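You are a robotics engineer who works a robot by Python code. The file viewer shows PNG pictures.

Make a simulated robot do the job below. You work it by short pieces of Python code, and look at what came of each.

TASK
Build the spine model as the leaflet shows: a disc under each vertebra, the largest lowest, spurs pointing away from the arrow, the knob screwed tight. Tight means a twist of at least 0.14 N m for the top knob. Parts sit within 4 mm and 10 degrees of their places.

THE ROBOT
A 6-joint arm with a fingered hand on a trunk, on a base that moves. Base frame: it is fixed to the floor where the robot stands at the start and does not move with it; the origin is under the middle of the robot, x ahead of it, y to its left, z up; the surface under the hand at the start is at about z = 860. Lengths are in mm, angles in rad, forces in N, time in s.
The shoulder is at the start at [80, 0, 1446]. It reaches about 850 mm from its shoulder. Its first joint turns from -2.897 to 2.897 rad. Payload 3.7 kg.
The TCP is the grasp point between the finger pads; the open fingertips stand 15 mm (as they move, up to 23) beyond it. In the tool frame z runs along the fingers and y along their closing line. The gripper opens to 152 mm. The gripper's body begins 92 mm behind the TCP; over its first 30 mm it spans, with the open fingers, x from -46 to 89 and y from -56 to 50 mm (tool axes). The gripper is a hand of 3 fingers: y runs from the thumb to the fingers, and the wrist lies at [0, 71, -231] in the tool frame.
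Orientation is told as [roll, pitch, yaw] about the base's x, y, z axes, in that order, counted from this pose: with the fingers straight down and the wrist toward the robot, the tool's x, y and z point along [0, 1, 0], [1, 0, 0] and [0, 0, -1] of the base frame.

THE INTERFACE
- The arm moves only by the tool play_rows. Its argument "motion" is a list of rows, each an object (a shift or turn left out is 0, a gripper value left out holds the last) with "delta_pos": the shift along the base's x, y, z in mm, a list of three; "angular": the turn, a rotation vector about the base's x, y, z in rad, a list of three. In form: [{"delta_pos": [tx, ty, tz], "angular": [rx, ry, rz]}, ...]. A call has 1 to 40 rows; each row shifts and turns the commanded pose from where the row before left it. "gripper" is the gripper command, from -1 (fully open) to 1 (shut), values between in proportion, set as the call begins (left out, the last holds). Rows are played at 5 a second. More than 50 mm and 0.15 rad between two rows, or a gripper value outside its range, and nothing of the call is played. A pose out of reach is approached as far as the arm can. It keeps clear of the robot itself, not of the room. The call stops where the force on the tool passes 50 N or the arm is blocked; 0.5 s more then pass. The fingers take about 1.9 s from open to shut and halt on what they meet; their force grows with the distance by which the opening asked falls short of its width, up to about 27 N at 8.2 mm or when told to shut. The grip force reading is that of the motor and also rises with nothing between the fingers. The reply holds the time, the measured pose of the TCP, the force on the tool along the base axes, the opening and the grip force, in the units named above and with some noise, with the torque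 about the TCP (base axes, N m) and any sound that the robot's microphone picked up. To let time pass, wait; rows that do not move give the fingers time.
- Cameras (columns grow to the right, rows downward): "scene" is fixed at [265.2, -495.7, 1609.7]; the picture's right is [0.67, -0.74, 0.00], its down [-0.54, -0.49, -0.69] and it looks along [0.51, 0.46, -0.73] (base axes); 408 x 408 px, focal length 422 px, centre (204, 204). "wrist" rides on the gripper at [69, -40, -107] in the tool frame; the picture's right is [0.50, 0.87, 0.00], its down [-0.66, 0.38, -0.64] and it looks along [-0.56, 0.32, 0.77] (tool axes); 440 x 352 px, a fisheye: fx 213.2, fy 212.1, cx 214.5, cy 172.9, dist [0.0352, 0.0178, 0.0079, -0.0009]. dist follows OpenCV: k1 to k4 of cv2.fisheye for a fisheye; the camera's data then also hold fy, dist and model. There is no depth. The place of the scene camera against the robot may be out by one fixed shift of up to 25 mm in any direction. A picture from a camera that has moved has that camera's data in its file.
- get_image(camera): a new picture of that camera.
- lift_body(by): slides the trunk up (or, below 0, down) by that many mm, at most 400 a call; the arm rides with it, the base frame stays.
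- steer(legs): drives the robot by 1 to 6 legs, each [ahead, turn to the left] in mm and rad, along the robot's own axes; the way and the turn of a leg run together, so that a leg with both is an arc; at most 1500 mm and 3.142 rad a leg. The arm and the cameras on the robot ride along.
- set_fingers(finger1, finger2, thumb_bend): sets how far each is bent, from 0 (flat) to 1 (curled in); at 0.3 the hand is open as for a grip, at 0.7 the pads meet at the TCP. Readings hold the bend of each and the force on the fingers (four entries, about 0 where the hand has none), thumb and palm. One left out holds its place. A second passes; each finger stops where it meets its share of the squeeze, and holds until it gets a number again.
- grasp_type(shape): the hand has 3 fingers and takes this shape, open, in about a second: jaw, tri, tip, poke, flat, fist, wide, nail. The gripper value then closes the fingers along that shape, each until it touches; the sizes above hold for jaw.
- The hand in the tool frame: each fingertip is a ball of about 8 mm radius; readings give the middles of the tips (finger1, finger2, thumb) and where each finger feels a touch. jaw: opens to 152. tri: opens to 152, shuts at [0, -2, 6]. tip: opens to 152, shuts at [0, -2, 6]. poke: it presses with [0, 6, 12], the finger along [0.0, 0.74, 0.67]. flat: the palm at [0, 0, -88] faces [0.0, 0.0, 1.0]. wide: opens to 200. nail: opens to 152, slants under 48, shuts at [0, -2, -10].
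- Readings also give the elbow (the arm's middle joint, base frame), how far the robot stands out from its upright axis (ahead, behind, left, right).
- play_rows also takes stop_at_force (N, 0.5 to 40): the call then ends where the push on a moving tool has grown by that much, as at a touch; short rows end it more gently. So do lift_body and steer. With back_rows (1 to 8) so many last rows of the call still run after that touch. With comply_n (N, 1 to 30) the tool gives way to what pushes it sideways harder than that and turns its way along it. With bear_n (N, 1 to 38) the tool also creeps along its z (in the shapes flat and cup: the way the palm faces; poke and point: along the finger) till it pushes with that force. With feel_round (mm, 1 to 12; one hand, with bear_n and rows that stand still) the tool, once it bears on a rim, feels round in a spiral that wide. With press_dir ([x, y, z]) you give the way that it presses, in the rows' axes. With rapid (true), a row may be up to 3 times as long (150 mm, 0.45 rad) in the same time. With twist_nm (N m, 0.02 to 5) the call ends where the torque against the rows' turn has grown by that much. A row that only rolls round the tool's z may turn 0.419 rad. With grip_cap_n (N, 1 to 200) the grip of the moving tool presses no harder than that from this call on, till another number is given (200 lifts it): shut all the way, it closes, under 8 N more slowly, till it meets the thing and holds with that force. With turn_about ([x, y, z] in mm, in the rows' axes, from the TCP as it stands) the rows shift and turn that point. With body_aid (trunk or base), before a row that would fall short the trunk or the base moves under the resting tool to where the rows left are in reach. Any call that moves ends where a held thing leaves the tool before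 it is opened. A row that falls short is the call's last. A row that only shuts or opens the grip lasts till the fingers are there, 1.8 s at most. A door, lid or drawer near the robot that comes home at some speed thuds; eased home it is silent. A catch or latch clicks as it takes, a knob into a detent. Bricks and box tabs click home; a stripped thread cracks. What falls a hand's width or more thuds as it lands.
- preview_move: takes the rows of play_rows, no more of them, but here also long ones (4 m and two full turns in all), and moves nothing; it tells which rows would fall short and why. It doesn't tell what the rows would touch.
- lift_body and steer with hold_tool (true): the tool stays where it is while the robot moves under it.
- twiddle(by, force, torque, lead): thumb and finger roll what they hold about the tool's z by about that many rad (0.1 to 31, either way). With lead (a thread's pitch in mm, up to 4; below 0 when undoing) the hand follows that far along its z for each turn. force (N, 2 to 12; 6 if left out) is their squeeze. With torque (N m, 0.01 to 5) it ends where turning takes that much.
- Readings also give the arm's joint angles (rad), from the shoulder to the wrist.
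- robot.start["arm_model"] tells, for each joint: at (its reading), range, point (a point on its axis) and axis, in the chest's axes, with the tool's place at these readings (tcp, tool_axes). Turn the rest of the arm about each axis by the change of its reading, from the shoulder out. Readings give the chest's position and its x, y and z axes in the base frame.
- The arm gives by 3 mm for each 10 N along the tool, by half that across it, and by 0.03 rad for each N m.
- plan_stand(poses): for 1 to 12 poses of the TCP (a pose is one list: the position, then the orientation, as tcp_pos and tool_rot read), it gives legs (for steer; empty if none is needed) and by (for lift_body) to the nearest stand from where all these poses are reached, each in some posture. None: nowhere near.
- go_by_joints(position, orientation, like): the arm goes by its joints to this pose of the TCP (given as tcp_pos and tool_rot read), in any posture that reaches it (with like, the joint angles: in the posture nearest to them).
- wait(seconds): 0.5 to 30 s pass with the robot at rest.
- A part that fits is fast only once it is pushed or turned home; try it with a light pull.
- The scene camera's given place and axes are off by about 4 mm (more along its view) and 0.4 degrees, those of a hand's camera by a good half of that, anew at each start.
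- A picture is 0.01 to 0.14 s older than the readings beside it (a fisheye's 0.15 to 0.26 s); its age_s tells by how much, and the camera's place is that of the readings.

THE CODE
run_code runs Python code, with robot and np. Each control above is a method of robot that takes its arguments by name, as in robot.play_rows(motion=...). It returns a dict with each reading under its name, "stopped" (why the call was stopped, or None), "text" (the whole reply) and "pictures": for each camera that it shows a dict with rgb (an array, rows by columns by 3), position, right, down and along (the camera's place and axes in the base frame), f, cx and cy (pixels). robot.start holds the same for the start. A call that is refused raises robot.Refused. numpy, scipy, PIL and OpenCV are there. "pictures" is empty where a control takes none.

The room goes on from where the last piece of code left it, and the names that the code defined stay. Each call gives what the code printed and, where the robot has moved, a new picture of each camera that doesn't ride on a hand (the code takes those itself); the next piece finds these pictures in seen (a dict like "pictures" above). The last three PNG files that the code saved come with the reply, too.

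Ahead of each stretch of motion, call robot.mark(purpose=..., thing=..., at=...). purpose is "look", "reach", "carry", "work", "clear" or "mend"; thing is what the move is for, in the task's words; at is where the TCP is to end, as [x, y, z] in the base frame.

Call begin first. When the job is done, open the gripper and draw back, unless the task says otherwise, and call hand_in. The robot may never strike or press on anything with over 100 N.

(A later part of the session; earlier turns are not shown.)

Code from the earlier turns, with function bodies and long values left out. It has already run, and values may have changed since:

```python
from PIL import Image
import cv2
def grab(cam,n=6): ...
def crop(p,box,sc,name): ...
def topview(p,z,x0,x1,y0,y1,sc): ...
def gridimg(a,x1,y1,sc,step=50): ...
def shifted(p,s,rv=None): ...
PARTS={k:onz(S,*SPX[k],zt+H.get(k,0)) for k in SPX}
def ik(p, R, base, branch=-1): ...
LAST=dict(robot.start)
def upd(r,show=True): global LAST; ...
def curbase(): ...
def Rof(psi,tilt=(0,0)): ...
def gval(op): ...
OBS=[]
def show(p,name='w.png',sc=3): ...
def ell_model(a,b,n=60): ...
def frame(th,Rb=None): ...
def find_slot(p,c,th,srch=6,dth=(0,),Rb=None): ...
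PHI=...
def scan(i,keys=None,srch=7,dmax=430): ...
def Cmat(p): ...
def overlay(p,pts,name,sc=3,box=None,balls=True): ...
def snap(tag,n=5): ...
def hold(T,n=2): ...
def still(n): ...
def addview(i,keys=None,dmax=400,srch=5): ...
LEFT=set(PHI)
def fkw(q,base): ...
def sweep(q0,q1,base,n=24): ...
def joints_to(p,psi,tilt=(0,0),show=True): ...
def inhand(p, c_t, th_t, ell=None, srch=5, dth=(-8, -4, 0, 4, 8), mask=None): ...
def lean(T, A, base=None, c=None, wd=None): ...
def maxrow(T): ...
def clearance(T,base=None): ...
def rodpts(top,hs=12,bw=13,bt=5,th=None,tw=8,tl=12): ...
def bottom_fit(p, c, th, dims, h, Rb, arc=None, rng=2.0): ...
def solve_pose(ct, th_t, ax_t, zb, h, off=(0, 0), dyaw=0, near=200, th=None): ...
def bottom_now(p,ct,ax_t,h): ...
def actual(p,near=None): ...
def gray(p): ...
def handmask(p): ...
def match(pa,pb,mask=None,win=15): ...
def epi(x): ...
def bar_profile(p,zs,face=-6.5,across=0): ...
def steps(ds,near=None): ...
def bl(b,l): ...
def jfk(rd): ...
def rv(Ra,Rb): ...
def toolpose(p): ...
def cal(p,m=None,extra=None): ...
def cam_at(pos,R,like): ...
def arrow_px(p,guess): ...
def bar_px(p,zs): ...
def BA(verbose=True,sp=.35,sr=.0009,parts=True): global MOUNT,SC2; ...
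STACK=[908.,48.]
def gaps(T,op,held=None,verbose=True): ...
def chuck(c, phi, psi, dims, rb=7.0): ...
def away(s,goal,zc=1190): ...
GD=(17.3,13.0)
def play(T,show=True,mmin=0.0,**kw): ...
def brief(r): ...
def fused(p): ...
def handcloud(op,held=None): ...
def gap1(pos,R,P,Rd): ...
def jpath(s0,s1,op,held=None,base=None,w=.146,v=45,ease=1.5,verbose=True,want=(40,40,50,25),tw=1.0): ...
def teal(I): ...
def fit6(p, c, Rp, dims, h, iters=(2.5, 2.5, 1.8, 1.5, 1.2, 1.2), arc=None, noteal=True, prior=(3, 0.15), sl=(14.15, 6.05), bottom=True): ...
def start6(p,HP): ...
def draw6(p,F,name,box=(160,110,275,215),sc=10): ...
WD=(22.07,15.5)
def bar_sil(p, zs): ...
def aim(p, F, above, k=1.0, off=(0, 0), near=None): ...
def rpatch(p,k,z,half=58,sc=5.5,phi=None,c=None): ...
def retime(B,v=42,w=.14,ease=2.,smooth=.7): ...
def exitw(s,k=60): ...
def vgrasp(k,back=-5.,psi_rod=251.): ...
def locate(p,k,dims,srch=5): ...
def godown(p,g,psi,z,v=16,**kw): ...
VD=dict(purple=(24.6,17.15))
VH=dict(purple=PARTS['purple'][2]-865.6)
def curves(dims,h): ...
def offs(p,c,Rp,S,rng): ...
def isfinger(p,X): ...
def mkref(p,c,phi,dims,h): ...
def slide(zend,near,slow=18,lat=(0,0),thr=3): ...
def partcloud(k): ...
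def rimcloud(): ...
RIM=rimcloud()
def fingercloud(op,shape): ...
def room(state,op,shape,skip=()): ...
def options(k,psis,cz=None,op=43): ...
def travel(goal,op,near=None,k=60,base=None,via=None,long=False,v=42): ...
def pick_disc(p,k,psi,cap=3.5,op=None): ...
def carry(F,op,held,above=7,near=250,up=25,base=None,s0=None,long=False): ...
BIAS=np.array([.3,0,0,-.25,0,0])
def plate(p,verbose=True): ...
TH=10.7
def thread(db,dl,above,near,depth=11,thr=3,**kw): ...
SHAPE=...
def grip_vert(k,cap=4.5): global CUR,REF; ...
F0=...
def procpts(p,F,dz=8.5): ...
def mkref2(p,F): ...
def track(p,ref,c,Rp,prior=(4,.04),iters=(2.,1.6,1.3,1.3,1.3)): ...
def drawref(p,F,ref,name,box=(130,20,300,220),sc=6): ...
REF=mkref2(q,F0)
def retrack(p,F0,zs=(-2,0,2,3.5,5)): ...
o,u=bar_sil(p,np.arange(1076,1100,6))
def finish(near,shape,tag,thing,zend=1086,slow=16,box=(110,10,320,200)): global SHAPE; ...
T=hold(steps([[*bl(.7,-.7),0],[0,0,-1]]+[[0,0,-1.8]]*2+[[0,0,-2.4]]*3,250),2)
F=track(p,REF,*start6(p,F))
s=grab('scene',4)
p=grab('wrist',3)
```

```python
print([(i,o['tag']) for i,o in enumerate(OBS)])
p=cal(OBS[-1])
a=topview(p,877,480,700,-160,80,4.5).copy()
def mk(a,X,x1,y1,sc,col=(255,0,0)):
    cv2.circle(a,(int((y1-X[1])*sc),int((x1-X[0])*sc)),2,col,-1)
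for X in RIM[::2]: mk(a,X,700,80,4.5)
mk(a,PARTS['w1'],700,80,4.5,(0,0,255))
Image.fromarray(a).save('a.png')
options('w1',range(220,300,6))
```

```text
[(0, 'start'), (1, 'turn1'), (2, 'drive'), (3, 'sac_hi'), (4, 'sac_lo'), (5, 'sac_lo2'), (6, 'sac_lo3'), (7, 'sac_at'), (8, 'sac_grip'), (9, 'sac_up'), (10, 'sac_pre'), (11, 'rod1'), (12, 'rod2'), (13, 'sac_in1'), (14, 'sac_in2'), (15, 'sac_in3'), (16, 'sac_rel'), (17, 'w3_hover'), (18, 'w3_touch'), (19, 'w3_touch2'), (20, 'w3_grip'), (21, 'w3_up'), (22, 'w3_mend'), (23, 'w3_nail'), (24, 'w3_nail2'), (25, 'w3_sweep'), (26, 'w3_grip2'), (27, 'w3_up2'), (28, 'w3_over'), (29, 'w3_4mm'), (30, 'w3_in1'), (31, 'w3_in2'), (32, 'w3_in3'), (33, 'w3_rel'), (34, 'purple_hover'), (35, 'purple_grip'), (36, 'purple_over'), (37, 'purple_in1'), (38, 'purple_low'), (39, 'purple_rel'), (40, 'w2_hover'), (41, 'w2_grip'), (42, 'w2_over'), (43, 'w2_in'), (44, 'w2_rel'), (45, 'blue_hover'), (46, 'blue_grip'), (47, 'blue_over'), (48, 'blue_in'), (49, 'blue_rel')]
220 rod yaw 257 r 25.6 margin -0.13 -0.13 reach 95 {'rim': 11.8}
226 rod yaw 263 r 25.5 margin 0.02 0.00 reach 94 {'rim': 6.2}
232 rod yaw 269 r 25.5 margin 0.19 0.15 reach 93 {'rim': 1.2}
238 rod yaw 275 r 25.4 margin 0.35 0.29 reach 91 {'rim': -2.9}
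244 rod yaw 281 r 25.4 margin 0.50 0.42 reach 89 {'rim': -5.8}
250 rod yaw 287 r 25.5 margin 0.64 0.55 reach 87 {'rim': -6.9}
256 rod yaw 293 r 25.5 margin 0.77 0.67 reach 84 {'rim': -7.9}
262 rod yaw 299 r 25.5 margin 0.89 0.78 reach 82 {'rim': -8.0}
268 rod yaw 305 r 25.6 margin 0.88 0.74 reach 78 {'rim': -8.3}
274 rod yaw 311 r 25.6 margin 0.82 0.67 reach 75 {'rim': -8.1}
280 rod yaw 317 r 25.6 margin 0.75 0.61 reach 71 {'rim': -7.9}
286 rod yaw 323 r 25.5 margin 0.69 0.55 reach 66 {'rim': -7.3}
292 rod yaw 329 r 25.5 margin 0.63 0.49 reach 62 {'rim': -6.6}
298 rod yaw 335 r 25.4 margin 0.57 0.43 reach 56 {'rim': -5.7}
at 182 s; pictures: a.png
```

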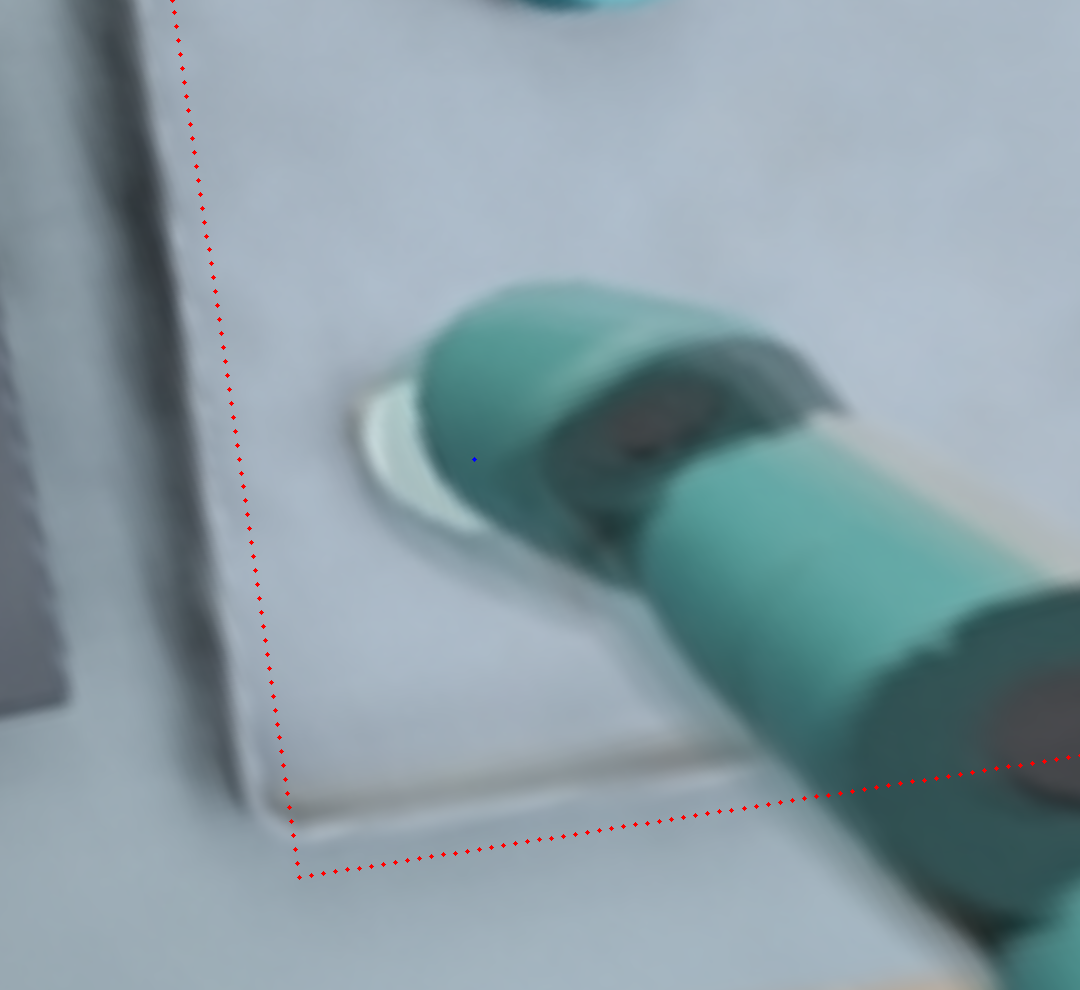

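```python
Sc=shifted(grab('scene',6),SC2[:3],SC2[3:])
ims=[]
for p in (Sc,cal(OBS[34]),cal(OBS[45]),cal(OBS[40])):
    a=topview(p,877,490,1090,-440,110,1.15).copy()
    for X in RIM[::8]: mk(a,X,1090,110,1.15)
    ims.append(gridimg(a,1090,110,1.15))
Image.fromarray(np.vstack([np.hstack(ims[:2]),np.hstack(ims[2:])])).save('a.png')
```

```text
at 182 s; pictures: a.png
```

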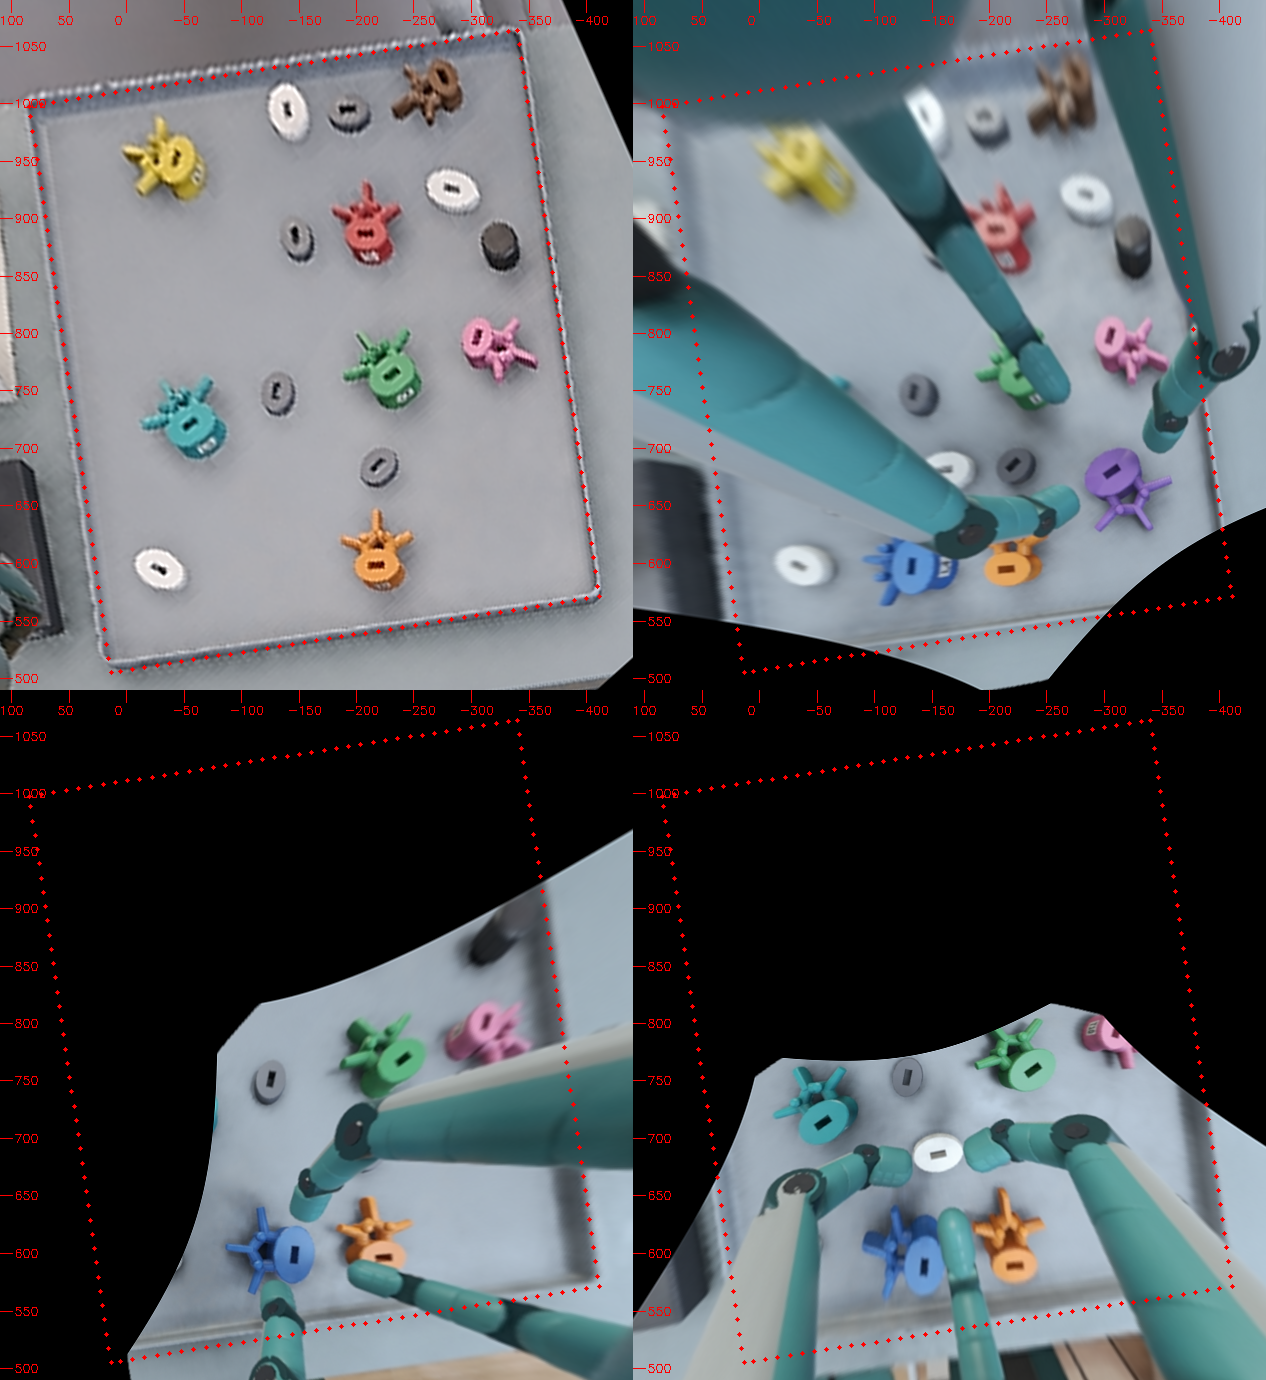

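```python
TRAY=np.array([[1002,89],[1068,-345],[573,-412],[513,18.5]],float); RIM=rimcloud()
options('w1',(230,233,236))
g,rr=chuck(PARTS['w1'],PHI['w1'],233,WD,rb=7.5)
T=travel([*g,900,233],43,near=250)
print(T.round(1))
```

```text
230 rod yaw 267 r 25.5 margin 0.14 0.10 reach 93 {'rim': 6.4}
233 rod yaw 270 r 25.5 margin 0.22 0.17 reach 92 {'rim': 4.0}
236 rod yaw 273 r 25.5 margin 0.30 0.24 reach 92 {'rim': 1.8}
rows 10 joint margin 0.131 reach margin 115.4 max step 0.11 q end [-0.52  0.13  0.    1.52  0.2  -0.98  2.82] elbow end [ 350. -241. 1144.] min elbow z 1144
   gaps: rod 12 stack 86 leaflet 156
   gaps: rod 9 stack 43 leaflet 149
[[ 594.1  147.4 1086.   250.4    0.2   -0.2]
 [ 600.1  140.4 1089.1  250.4    0.2   -0.2]
 [ 618.4  118.8 1095.9  250.4    0.2   -0.2]
 [ 642.1   88.5 1093.5  250.1    0.2   -0.1]
 [ 646.9   61.5 1068.3  247.8    0.1   -0.1]
 [ 637.4   42.5 1035.7  244.5    0.1   -0.1]
 [ 627.1   24.1 1003.   241.2    0.    -0. ]
 [ 616.8    5.9  970.2  237.8    0.    -0. ]
 [ 607.6  -10.6  936.2  235.     0.    -0. ]
 [ 602.2  -20.1  909.2  233.4    0.    -0. ]
 [ 600.6  -23.   900.   233.     0.     0. ]]
at 182 s; pictures: none, as the robot has not moved
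```

```python
robot.mark(purpose='reach',thing='white disc',at=[*g.round(1),863])
# keep the fingers open until the rod is left behind
r=play(T[:4]); r=play(hold(T[3:],2),gripper=gval(43))
p=snap('w1_hover'); f,e=locate(p,'w1',WD); show(p,'w.png',2.5)
```

```text
t 183.5 tcp [640.7, 90.8, 1092.5] F [-0.6, 0.5, -0.2] w 151.4 gf 0.0 ff [0.1, 0.0, 0.1] chest z 1478.8 STOP: None
t 185.8 tcp [601.1, -23.0, 898.4] F [-0.07, -0.13, 0.06] w 48.0 gf 2.8 ff [0.1, 0.1, 0.0] chest z 1477.9 STOP: None
  snap 50 w1_hover tool [600.3 -23.3 897.9] [233.47   0.08  -0.17] cmd [600.6 -23.  900. ] [233.   0.   0.]
   w1 slot [0.4 0.1 0. ] th -26.4 [14.1  6.1] q 0.96 | ell [0.4 0.1 0. ] th -25.5 [21.99 15.3 ] q 0.83
at 186 s; pictures: scene, w.png
```

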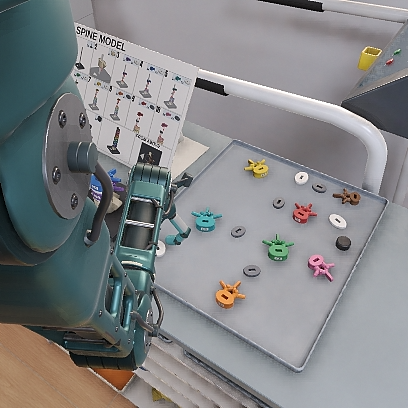

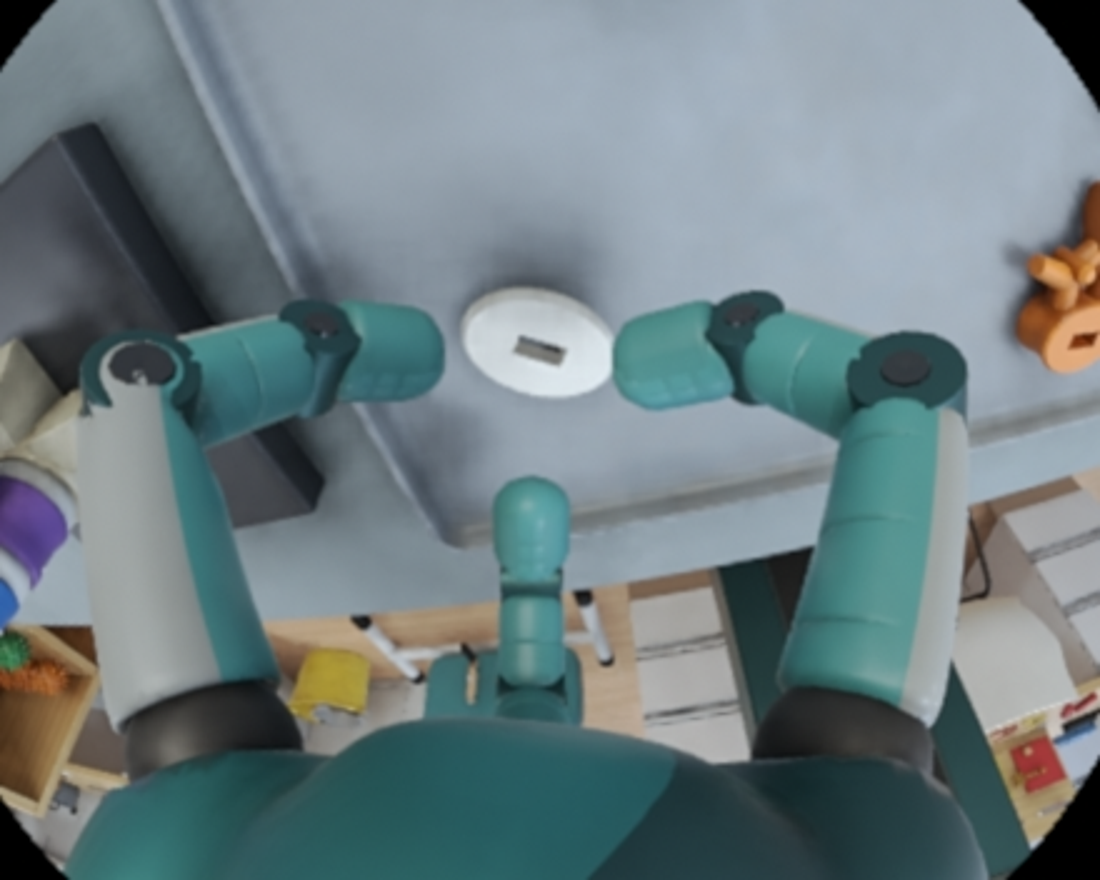

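```python
print(LAST['fingertips'])
PARTS['w1']=f['c'].copy(); PHI['w1']=(f['th']+e['th'])/2
F0=pick_disc(p,'w1',233,cap=3.5)
q=cal(OBS[-1]); F0=fit6(q,F0['c'],F0['Rp'],WD,8,prior=(.6,.03)); draw6(q,F0,'a.png',(140,100,295,225),7)
```

```text
[[25.2, 15.1, -9.2], [-26.1, 14.5, -9.7], [-0.3, -35.1, -5.5]]
t 187.0 tcp [600.4, -22.4, 866.7] F [0.3, -0.2, -0.2] w 42.8 gf 0.0 ff [0.0, 0.0, 0.1] chest z 1477.9 STOP: None
t 188.0 tcp [602.5, -21.2, 862.4] F [-0.14, 0.11, 0.98] w 43.2 gf 0.1 ff [1.4, 2.0, 0.9] chest z 1478.5 STOP: None
   | touch: [[21.3, 14.3, -1.0], [-22.3, 13.0, -2.2], [0.2, -30.3, -1.7]]
[[26.2, 14.8, -10.8], [-26.1, 14.5, -9.7], [0.1, -29.7, -10.0]]
t 189.3 tcp [602.7, -21.0, 862.3] F [-0.12, -0.01, 3.15] w 34.8 gf 3.1 ff [3.9, 3.9, 1.4] chest z 1478.4 STOP: None
   | touch: [[17.4, 12.2, -8.5], [-17.1, 10.7, -9.3], [-0.1, -21.3, -6.6]]
[[22.3, 12.7, -10.5], [-22.2, 13.2, -11.0], [0.2, -25.1, -10.3]]
  snap 51 w1_grip tool [601.1 -21.9 862.8] [232.88   0.1   -0.24] cmd [601.1 -22.7 863.3] [232.53  -0.06   0.12]
   fit6 ct [ -0.24   4.01 -10.73] lean [-0.1 -0.4] th 100.1 q 0.80 sd [0.23 0.09 0.3 ] [0.6 0.4 0.9]
   fit6 ct [ -0.69   4.24 -10.17] lean [-0.4  0.4] th 101.5 q 0.81 sd [0.21 0.08 0.28] [0.6 0.4 0.9]
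at 189 s; pictures: scene, a.png
```

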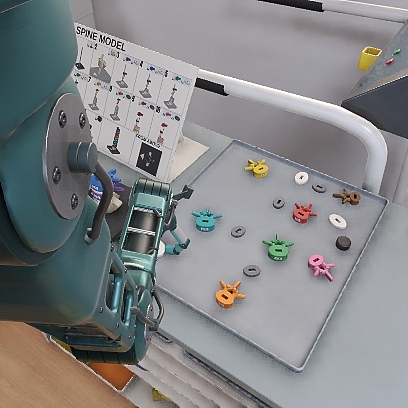

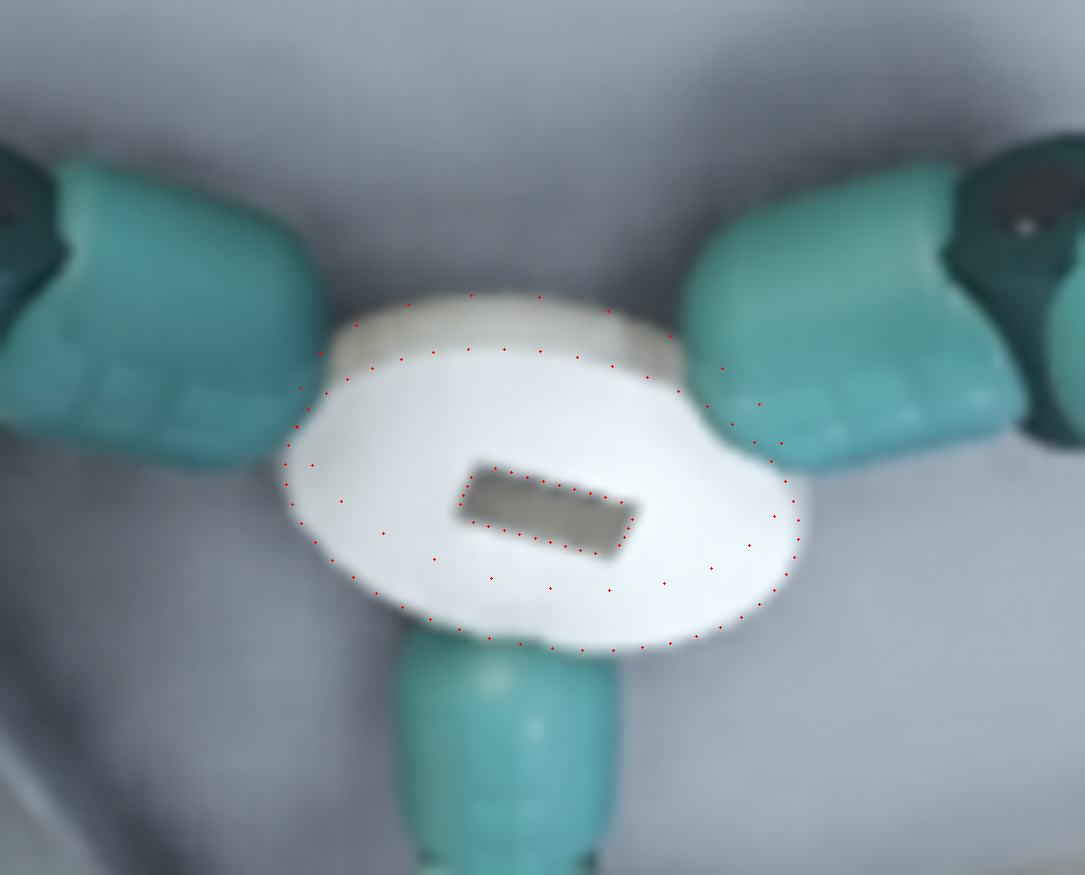

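```python
F0['ax']=np.array([0,0,1.])
T=carry(F0,36,(24,-2),above=7,near=250); print(T[-1].round(1))
robot.mark(purpose='carry',thing='white disc',at=[float(T[-1,0]),float(T[-1,1]),1086])
r=play(hold(T,3))
p=snap('w1_over'); c,Rp=start6(p,F0); F=fit6(p,c,Rp,WD,8); draw6(p,F,'a.png',(140,90,295,225),7)
bottom_now(p,F['ct'],F['ax'],8); plate(p); print(bar_sil(p,np.arange(1060,1125,10.))[0].round(2))
```

```text
rows 12 joint margin 0.120 reach margin 91.5 max step 0.15 q end [-0.74  0.76  0.    1.52  0.41 -1.68  2.65] elbow end [ 453.  -89. 1255.] min elbow z 1145
   gaps: rod 13 stack 53 leaflet 152
    [41.674  0.142] max tilt 0
[ 595.2  152.9 1166.7  269.     0.     0. ]
t 192.8 tcp [596.5, 153.2, 1165.5] F [0.29, 0.22, -0.26] w 35.2 gf 3.0 ff [1.9, 2.0, 0.8] chest z 1478.4 STOP: None
   | touch: [[15.2, 10.3, -10.1], [-14.9, 9.8, -11.0], [-0.8, -18.1, -10.4]]
  snap 52 w1_over tool [ 595.6  153.9 1165.3] [269.15   0.06  -0.08] cmd [ 595.2  152.9 1166.7] [268.96   0.     0.  ]
   fit6 ct [ -0.35   4.09 -10.54] lean [0.6 1.6] th 103.2 q 0.77 sd [0.24 0.08 0.31] [0.7 0.4 1. ]
   underside: back 1.29 left 0.78 above tip 6.0 | bore leans back 0.41 left -1.62 deg
   plate back -0.92 left -0.36 turn -0.32 grow -0.28 [28, 20, 21, 24]
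[[1060.     -0.01    0.03   10.93]
 [1070.      0.03    0.05   15.93]
 [1080.      0.16   -0.07   42.48]
 [1090.      0.03   -0.18   40.73]
 [1100.      0.14   -0.1    40.  ]
 [1110.     -0.01   -0.03   44.5 ]
 [1120.      0.03    0.25   46.69]]
at 193 s; pictures: scene, a.png
```

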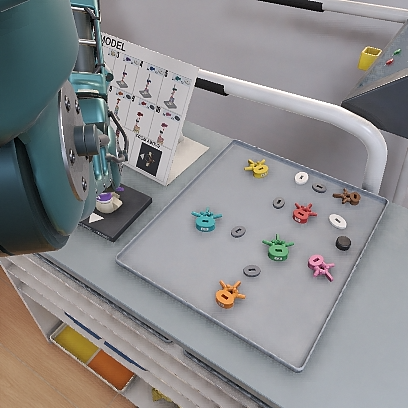

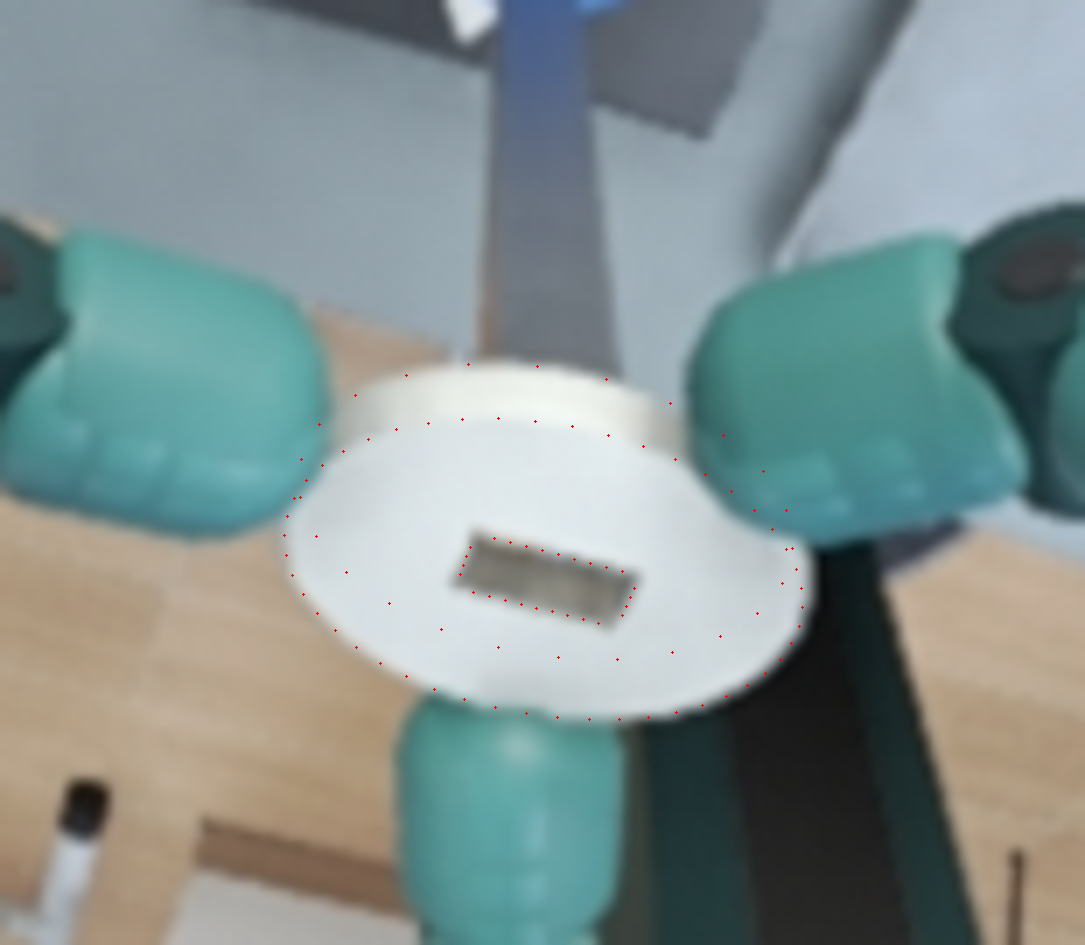

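```python
def thread(db,dl,above,near,depth=11,thr=3,dyaw=0,**kw):
    ds=[[*bl(db,dl),-max(.5,above-2.5)*.5,dyaw],[0,0,-max(.5,above-2.5)*.5]]+[[0,0,-1.7]]*3+[[0,0,-2.4]]*int(np.ceil((depth-2.6)/2.4))
    r=play(hold(steps(ds,near),2),stop_at_force=thr,**kw); return r
r=thread(-1.1,-.6,6.0,269,dyaw=-1.2)
p=snap('w1_in'); c,Rp=start6(p,F); F2=fit6(p,c,Rp,WD,8); draw6(p,F2,'a.png',(140,90,295,225),7); bottom_now(p,F2['ct'],F2['ax'],8)
```

```text
t 195.5 tcp [594.3, 152.8, 1147.2] F [-0.25, -0.45, 0.33] w 35.2 gf 3.3 ff [1.9, 1.8, 0.9] chest z 1478.4 STOP: None
   | touch: [[15.6, 11.2, -10.1], [-14.6, 9.9, -9.2], [-1.0, -18.5, -10.4]]
  snap 53 w1_in tool [ 593.8  152.9 1147.5] [268.08   0.13  -0.08] cmd [ 594.2  152.1 1148.5] [267.76   0.     0.  ]
   fit6 ct [ -0.48   4.19 -10.44] lean [1.1 1.7] th 103.9 q 0.72 sd [0.24 0.08 0.31] [0.7 0.4 1.1]
   underside: back -0.89 left 0.02 above tip -11.9 | bore leans back 0.80 left -1.80 deg
at 195 s; pictures: scene, a.png
```

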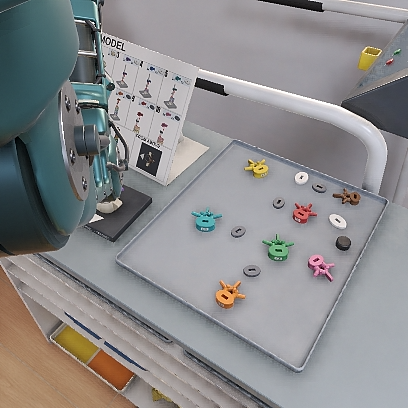

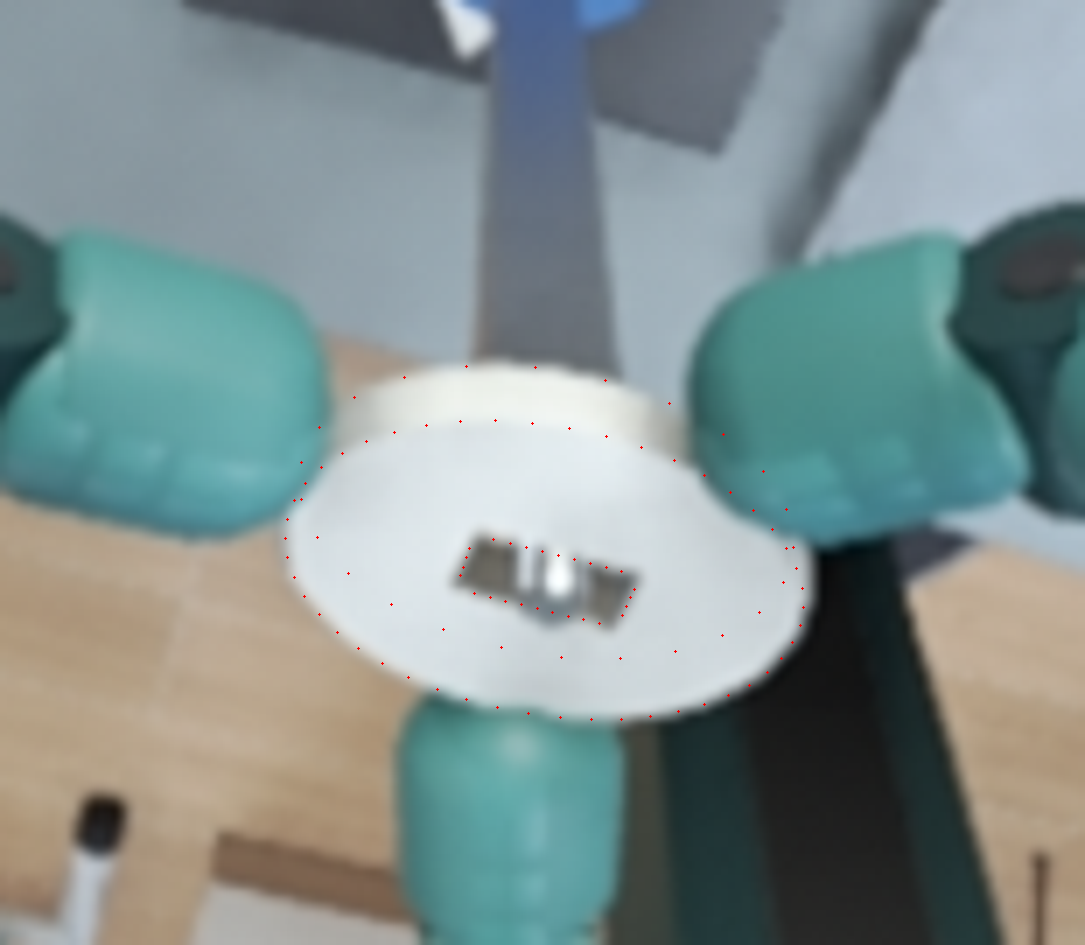

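```python
ok=finish(269,'jaw','w1_rel','white disc')
if ok:
    STACK[0]=978
    for cz in (1478,1440,1400):
        g,psi=vgrasp('teal'); b=(*curbase()[:3],cz); print(cz,psi,[np.round(ik(np.r_[g,z],Rof(psi),b)[1:3],2) for z in (883,925)])
    print(room(np.r_[g,883,psi,0,0],51,'jaw',skip=('teal',)))
```

```text
t 196.5 tcp [594.5, 152.1, 1146.2] F [0.4, 0.6, -0.7] w 34.5 gf 3.6 ff [2.3, 1.9, 1.2] chest z 1478.4 STOP: stopped in row 3: the force on the tool changed by as much as was asked; the commanded pose now lies on the row's line, as far along as the tool got
   | touch: [[14.8, 11.3, -9.6], [-14.7, 9.8, -9.9], [-0.5, -17.4, -10.2]]
HOLD in slide
at 197 s; pictures: scene
```

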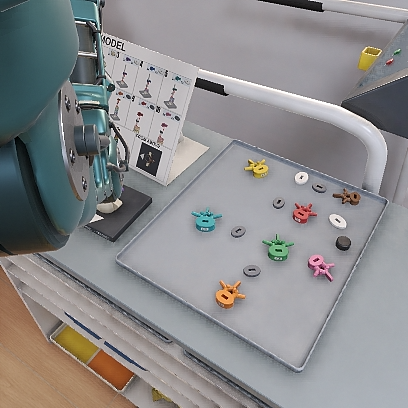

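```python
print(LAST['text'])
p=snap('w1_in2'); c,Rp=start6(p,F); F2=fit6(p,c,Rp,WD,8); draw6(p,F2,'a.png',(140,90,295,225),7); bottom_now(p,F2['ct'],F2['ax'],8); plate(p); print(bar_sil(p,np.arange(1060,1125,10.))[0].round(2))
crop(p,(175,140,265,205),12,'b.png')
```

```text
t: 196.5
tcp_pos: [594.5, 152.1, 1146.2]
tool_rot: [0.002, 0.003, -1.604]
wrist_force: [0.4, 0.6, -0.7]
ft_torque: [-0.02, 0.01, -0.01]
grip_width: 34.5
gripper_force: 3.6
shape: nail
bend: [0.67, 0.67, 0.53]
finger forces: [2.3, 1.9, 0.0, 0.1, 1.2, 0.0]
fingertips: [[22.3, 12.7, -10.5], [-21.8, 13.0, -10.2], [0.2, -25.1, -10.3]]
touch: [[14.8, 11.3, -9.6], [-14.7, 9.8, -9.9], [-0.5, -17.4, -10.2]]
joint angles: [-0.745, 0.717, 0.0, 1.51, 0.401, -1.632, 2.639]
elbow: [447.9, -98.3, 1242.9]
joints allow a turn about the tool's z of: [0.349, -1.047]
trunk travel left (down, up): [-839.0, 1.0]
robot x, y, heading: [206.2, -299.1, 0.141]
stands out: [547.0, 268.0, 475.0, 304.0]
chest position: [209.0, -301.3, 1478.4]
chest axes: [[0.9901, 0.1403, 0.0], [-0.1403, 0.9901, -0.0001], [0.0, 0.0001, 1.0]]
stopped in row 3: the force on the tool changed by as much as was asked; the commanded pose now lies on the row's line, as far along as the tool got
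  snap 54 w1_in2 tool [ 594.4  152.1 1145.8] [268.11   0.11  -0.09] cmd [ 594.2  151.9 1146.4] [267.76   0.     0.  ]
   fit6 ct [ -0.5    4.02 -10.89] lean [ 2.1 -0.2] th 103.0 q 0.76 sd [0.25 0.08 0.31] [0.6 0.4 1. ]
   underside: back -0.22 left -0.49 above tip -13.2 | bore leans back 2.18 left -0.12 deg
   plate back -0.84 left -0.48 turn -0.23 grow -0.23 [27, 21, 16, 27]
[[1060.      0.82    1.65    8.63]
 [1070.      0.14    0.18   35.85]
 [1080.      0.18    0.07   45.26]
 [1090.      0.1    -0.31   44.95]
 [1100.      0.07    0.28   47.38]
 [1110.      0.04   -0.01   58.45]
 [1120.      0.3    -0.03   60.45]]
at 197 s; pictures: a.png, b.png
```

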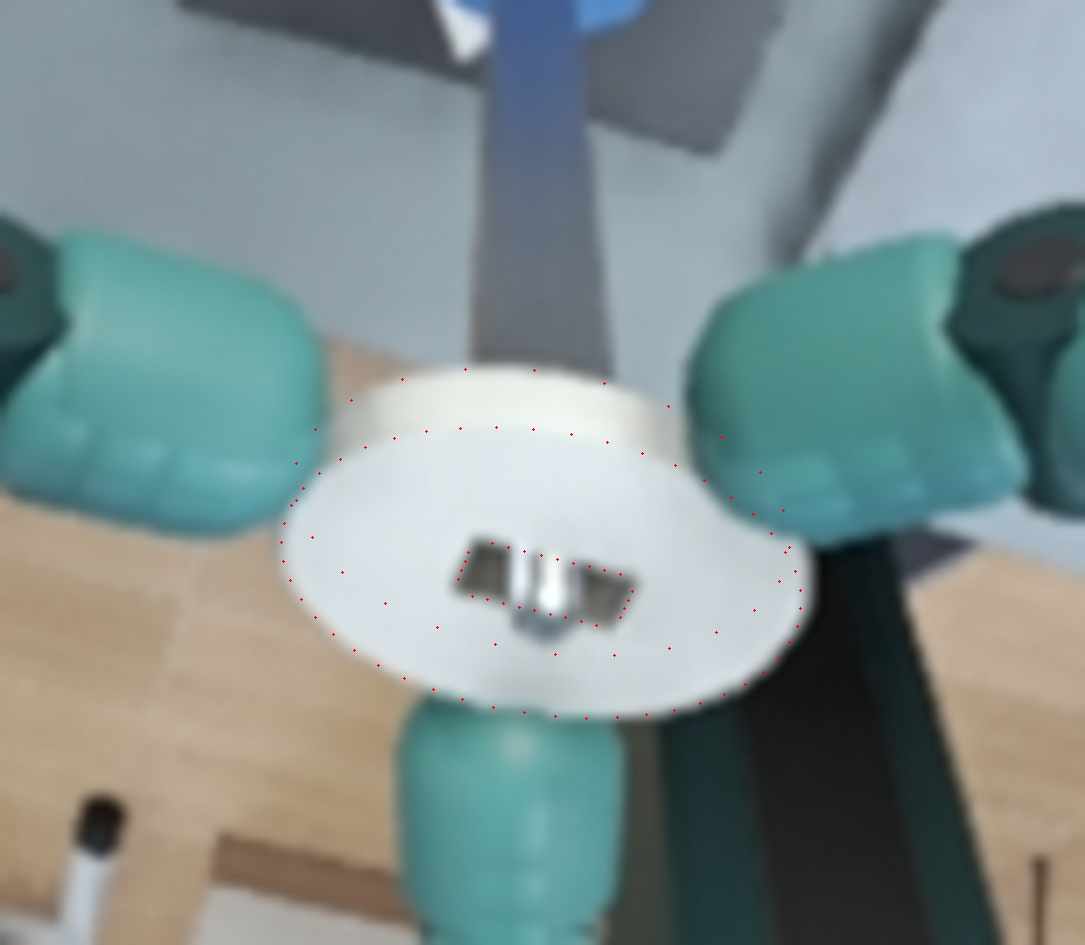

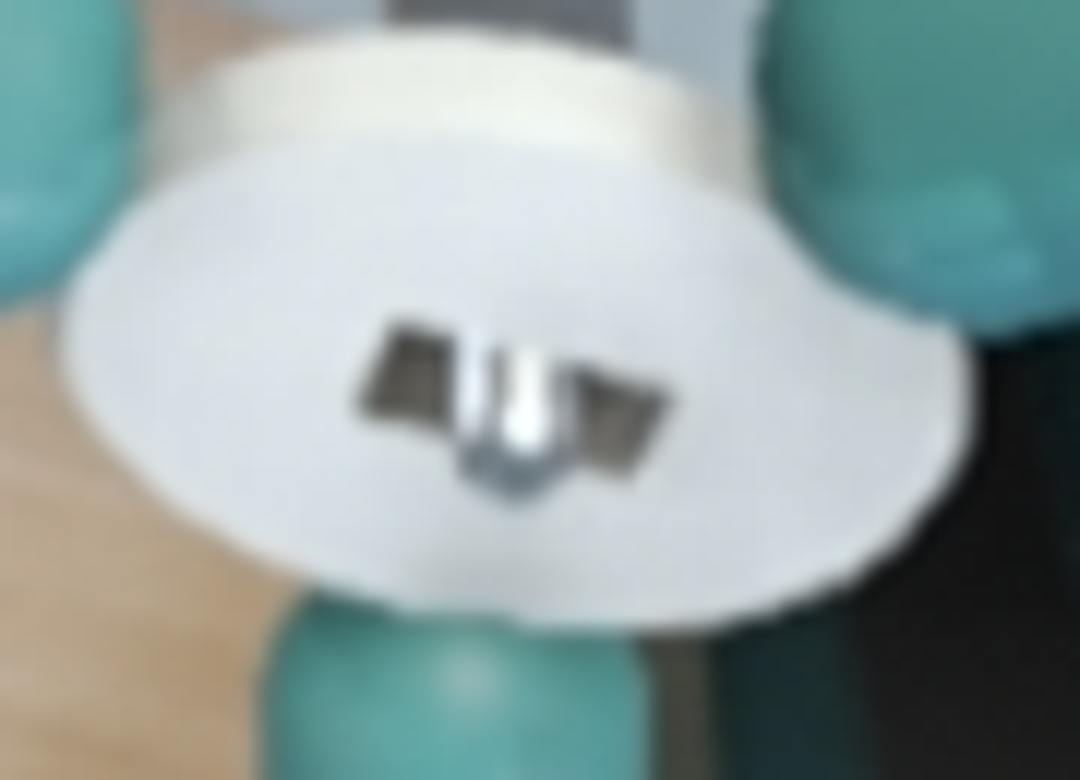

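```python
robot.mark(purpose='carry',thing='white disc',at=[594.6,152.4,1086])
r=play(hold(steps([[*bl(.45,.45),0,-.3],[0,0,-1.2],[0,0,-1.5],[0,0,-2],[0,0,-2.5],[0,0,-3]],269),1),stop_at_force=3)
p=snap('w1_in3'); c,Rp=start6(p,F2); F3=fit6(p,c,Rp,WD,8); draw6(p,F3,'a.png',(140,90,295,225),7); bottom_now(p,F3['ct'],F3['ax'],8)
```

```text
t 198.4 tcp [595.7, 153.8, 1135.8] F [1.0, -1.6, -0.8] w 34.5 gf 3.2 ff [2.1, 2.2, 1.1] chest z 1478.5 STOP: None
   | touch: [[15.2, 10.3, -10.5], [-15.1, 9.5, -9.8], [-1.0, -17.7, -9.6]]
  snap 55 w1_in3 tool [ 594.8  152.1 1135.7] [267.57   0.1   -0.04] cmd [ 594.5  152.5 1136.2] [267.46   0.     0.  ]
   fit6 ct [ -0.53   4.11 -10.7 ] lean [1.5 0.7] th 104.4 q 0.70 sd [0.24 0.07 0.3 ] [0.7 0.4 1.1]
   underside: back -0.00 left -0.72 above tip -23.4 | bore leans back 1.34 left -0.94 deg
at 198 s; pictures: scene, a.png
```

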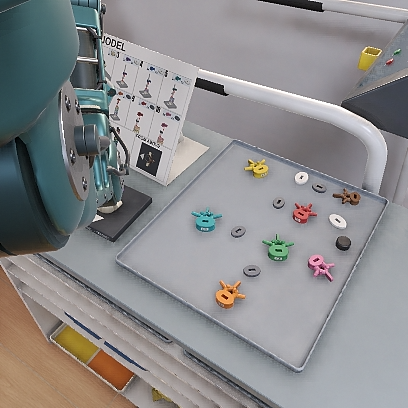

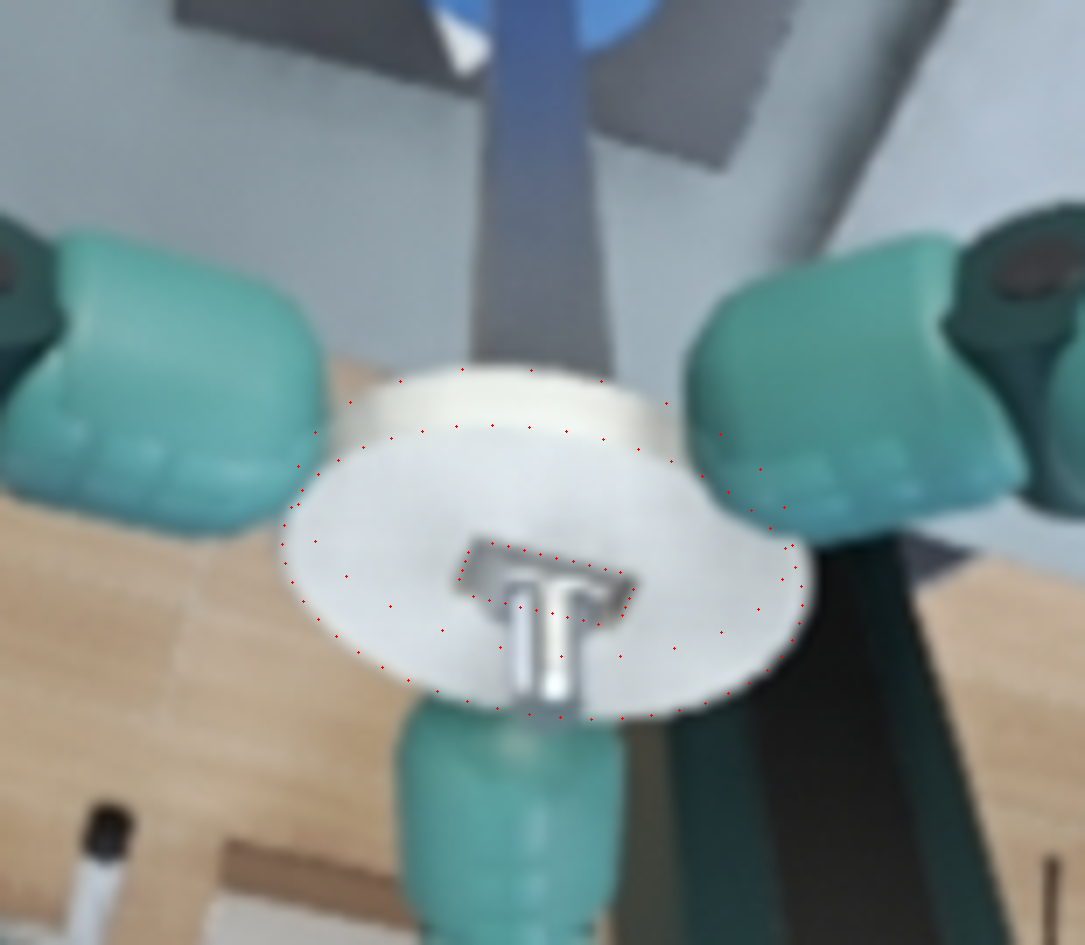

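```python
def release(shape,tag,thing,z=1096,box=(110,10,320,200)):
    global SHAPE
    robot.mark(purpose='clear',thing=thing,at=[655,80,float(z)])
    if shape: r=upd(robot.grasp_type(shape=shape)); SHAPE=shape; print('heard',r.get('heard'))
    p=snap(tag); crop(p,box,5,'b.png'); return p
r=slide(1086,269,slow=7,lat=(0,0))
if r['stopped'] is None:
    p=release('jaw','w1_rel','white disc'); STACK[0]=978
    for cz in (1478,1440,1400):
        g,psi=vgrasp('teal'); b=(*curbase()[:3],cz); print(cz,psi,[np.round(ik(np.r_[g,z],Rof(psi),b)[1:3],2) for z in (883,925)])
    print(room(np.r_[g,883,psi,0,0],51,'jaw',skip=('teal',)))
```

```text
t 199.3 tcp [595.4, 152.7, 1129.5] F [-0.5, -1.4, 0.1] w 34.6 gf 3.2 ff [2.2, 2.3, 0.9] chest z 1478.5 STOP: None
   | touch: [[15.2, 11.1, -10.0], [-16.0, 9.4, -10.9], [-1.6, -17.8, -9.7]]
t 200.8 tcp [594.0, 153.0, 1085.4] F [0.4, 0.3, -0.1] w 35.3 gf 2.9 ff [2.1, 1.8, 0.7] chest z 1478.5 STOP: None
   | touch: [[16.6, 11.2, -9.6], [-14.8, 9.8, -11.4], [-0.5, -19.3, -9.3]]
t 201.7 tcp [593.8, 153.3, 1085.3] F [-0.4, 0.0, -1.0] w 145.7 gf 0.0 ff [0.0, 0.0, 0.0] chest z 1478.5 STOP: None
   | heard: thud
heard thud
  snap 56 w1_rel tool [ 594.1  153.1 1086.2] [267.61   0.16  -0.07] cmd [ 594.5  152.5 1086. ] [267.46   0.     0.  ]
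1478 275.5 [array([ 0.73, 20.71]), array([ 0.62, 45.85])]
1440 275.5 [array([ 0.64, 43.54]), array([ 0.5 , 66.78])]
1400 275.5 [array([ 0.51, 65.73]), array([ 0.39, 86.73])]
{}
at 202 s; pictures: scene, b.png
```

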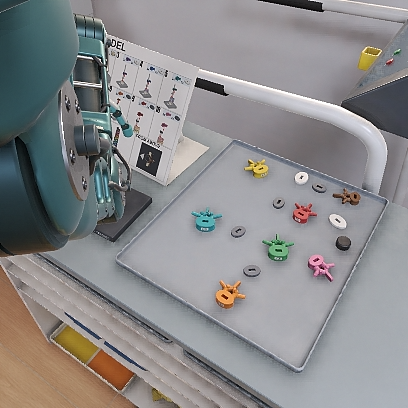

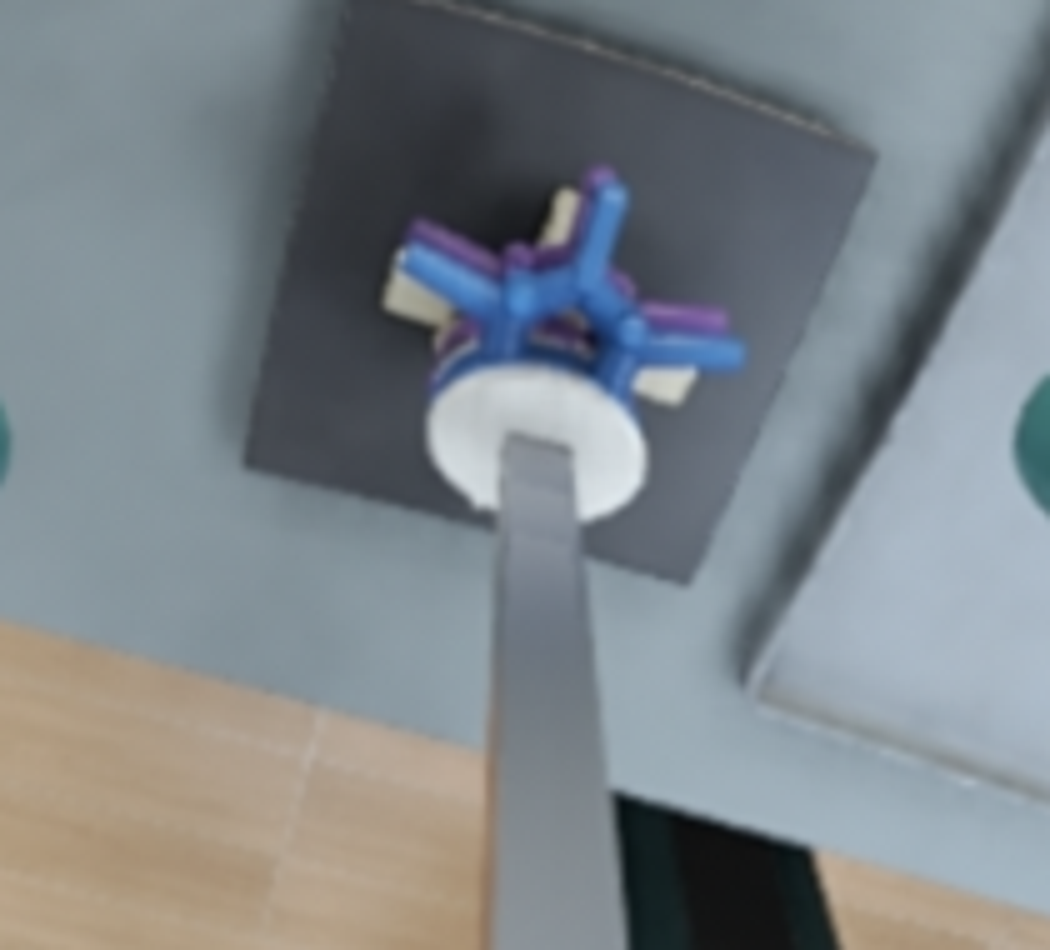

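```python
g,psi=vgrasp('teal'); T=travel([*g,920,psi],51,near=268); print(T.round(0))
robot.mark(purpose='reach',thing='teal vertebra',at=[*g.round(1),883])
r=play(T[:3]); r=play(hold(T[2:],3),gripper=gval(51))
p=snap('teal_hover'); f,e=locate(p,'teal',VD['teal']); show(p,'w.png',2.5); print(LAST['fingertips'])
```

```text
rows 10 joint margin 0.419 reach margin 42.7 max step 0.13 q end [-0.21  0.52  0.    1.    0.69 -1.37  1.73] elbow end [ 476. -222. 1200.] min elbow z 1198
   gaps: rod 12 stack 82 leaflet 127
   gaps: rod 9 stack 72 leaflet 115
[[ 595.  152. 1086.  267.    0.    0.]
 [ 603.  147. 1089.  267.    0.    0.]
 [ 629.  131. 1096.  267.    0.    0.]
 [ 662.  106. 1093.  268.    0.    0.]
 [ 680.   77. 1071.  269.    0.    0.]
 [ 687.   46. 1043.  270.    0.    0.]
 [ 695.   16. 1015.  272.    0.    0.]
 [ 702.  -14.  987.  273.    0.    0.]
 [ 708.  -41.  956.  275.    0.    0.]
 [ 712.  -57.  929.  275.    0.    0.]
 [ 713.  -62.  920.  276.    0.    0.]]
t 202.7 tcp [627.8, 132.4, 1096.5] F [-0.5, 0.3, -0.1] w 151.9 gf 0.1 ff [0.0, 0.0, 0.1] chest z 1478.5 STOP: None
t 205.1 tcp [713.4, -62.3, 920.3] F [-0.01, -0.17, -0.1] w 50.6 gf 0.2 ff [0.1, 0.1, 0.0] chest z 1478.5 STOP: None
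  snap 57 teal_hover tool [712.9 -62.5 920. ] [275.68   0.01  -0.06] cmd [712.9 -62.2 920. ] [275.5   0.    0. ]
   teal slot [-0.  -0.2  0. ] th 34.1 [14.1  6.2] q 0.95 | ell [ 0.4 -0.2  0. ] th 35.7 [22.36 16.03] q 0.77
[[28.4, 16.7, 6.7], [-28.2, 16.5, 5.4], [-0.4, -34.4, 6.7]]
at 205 s; pictures: scene, w.png
```

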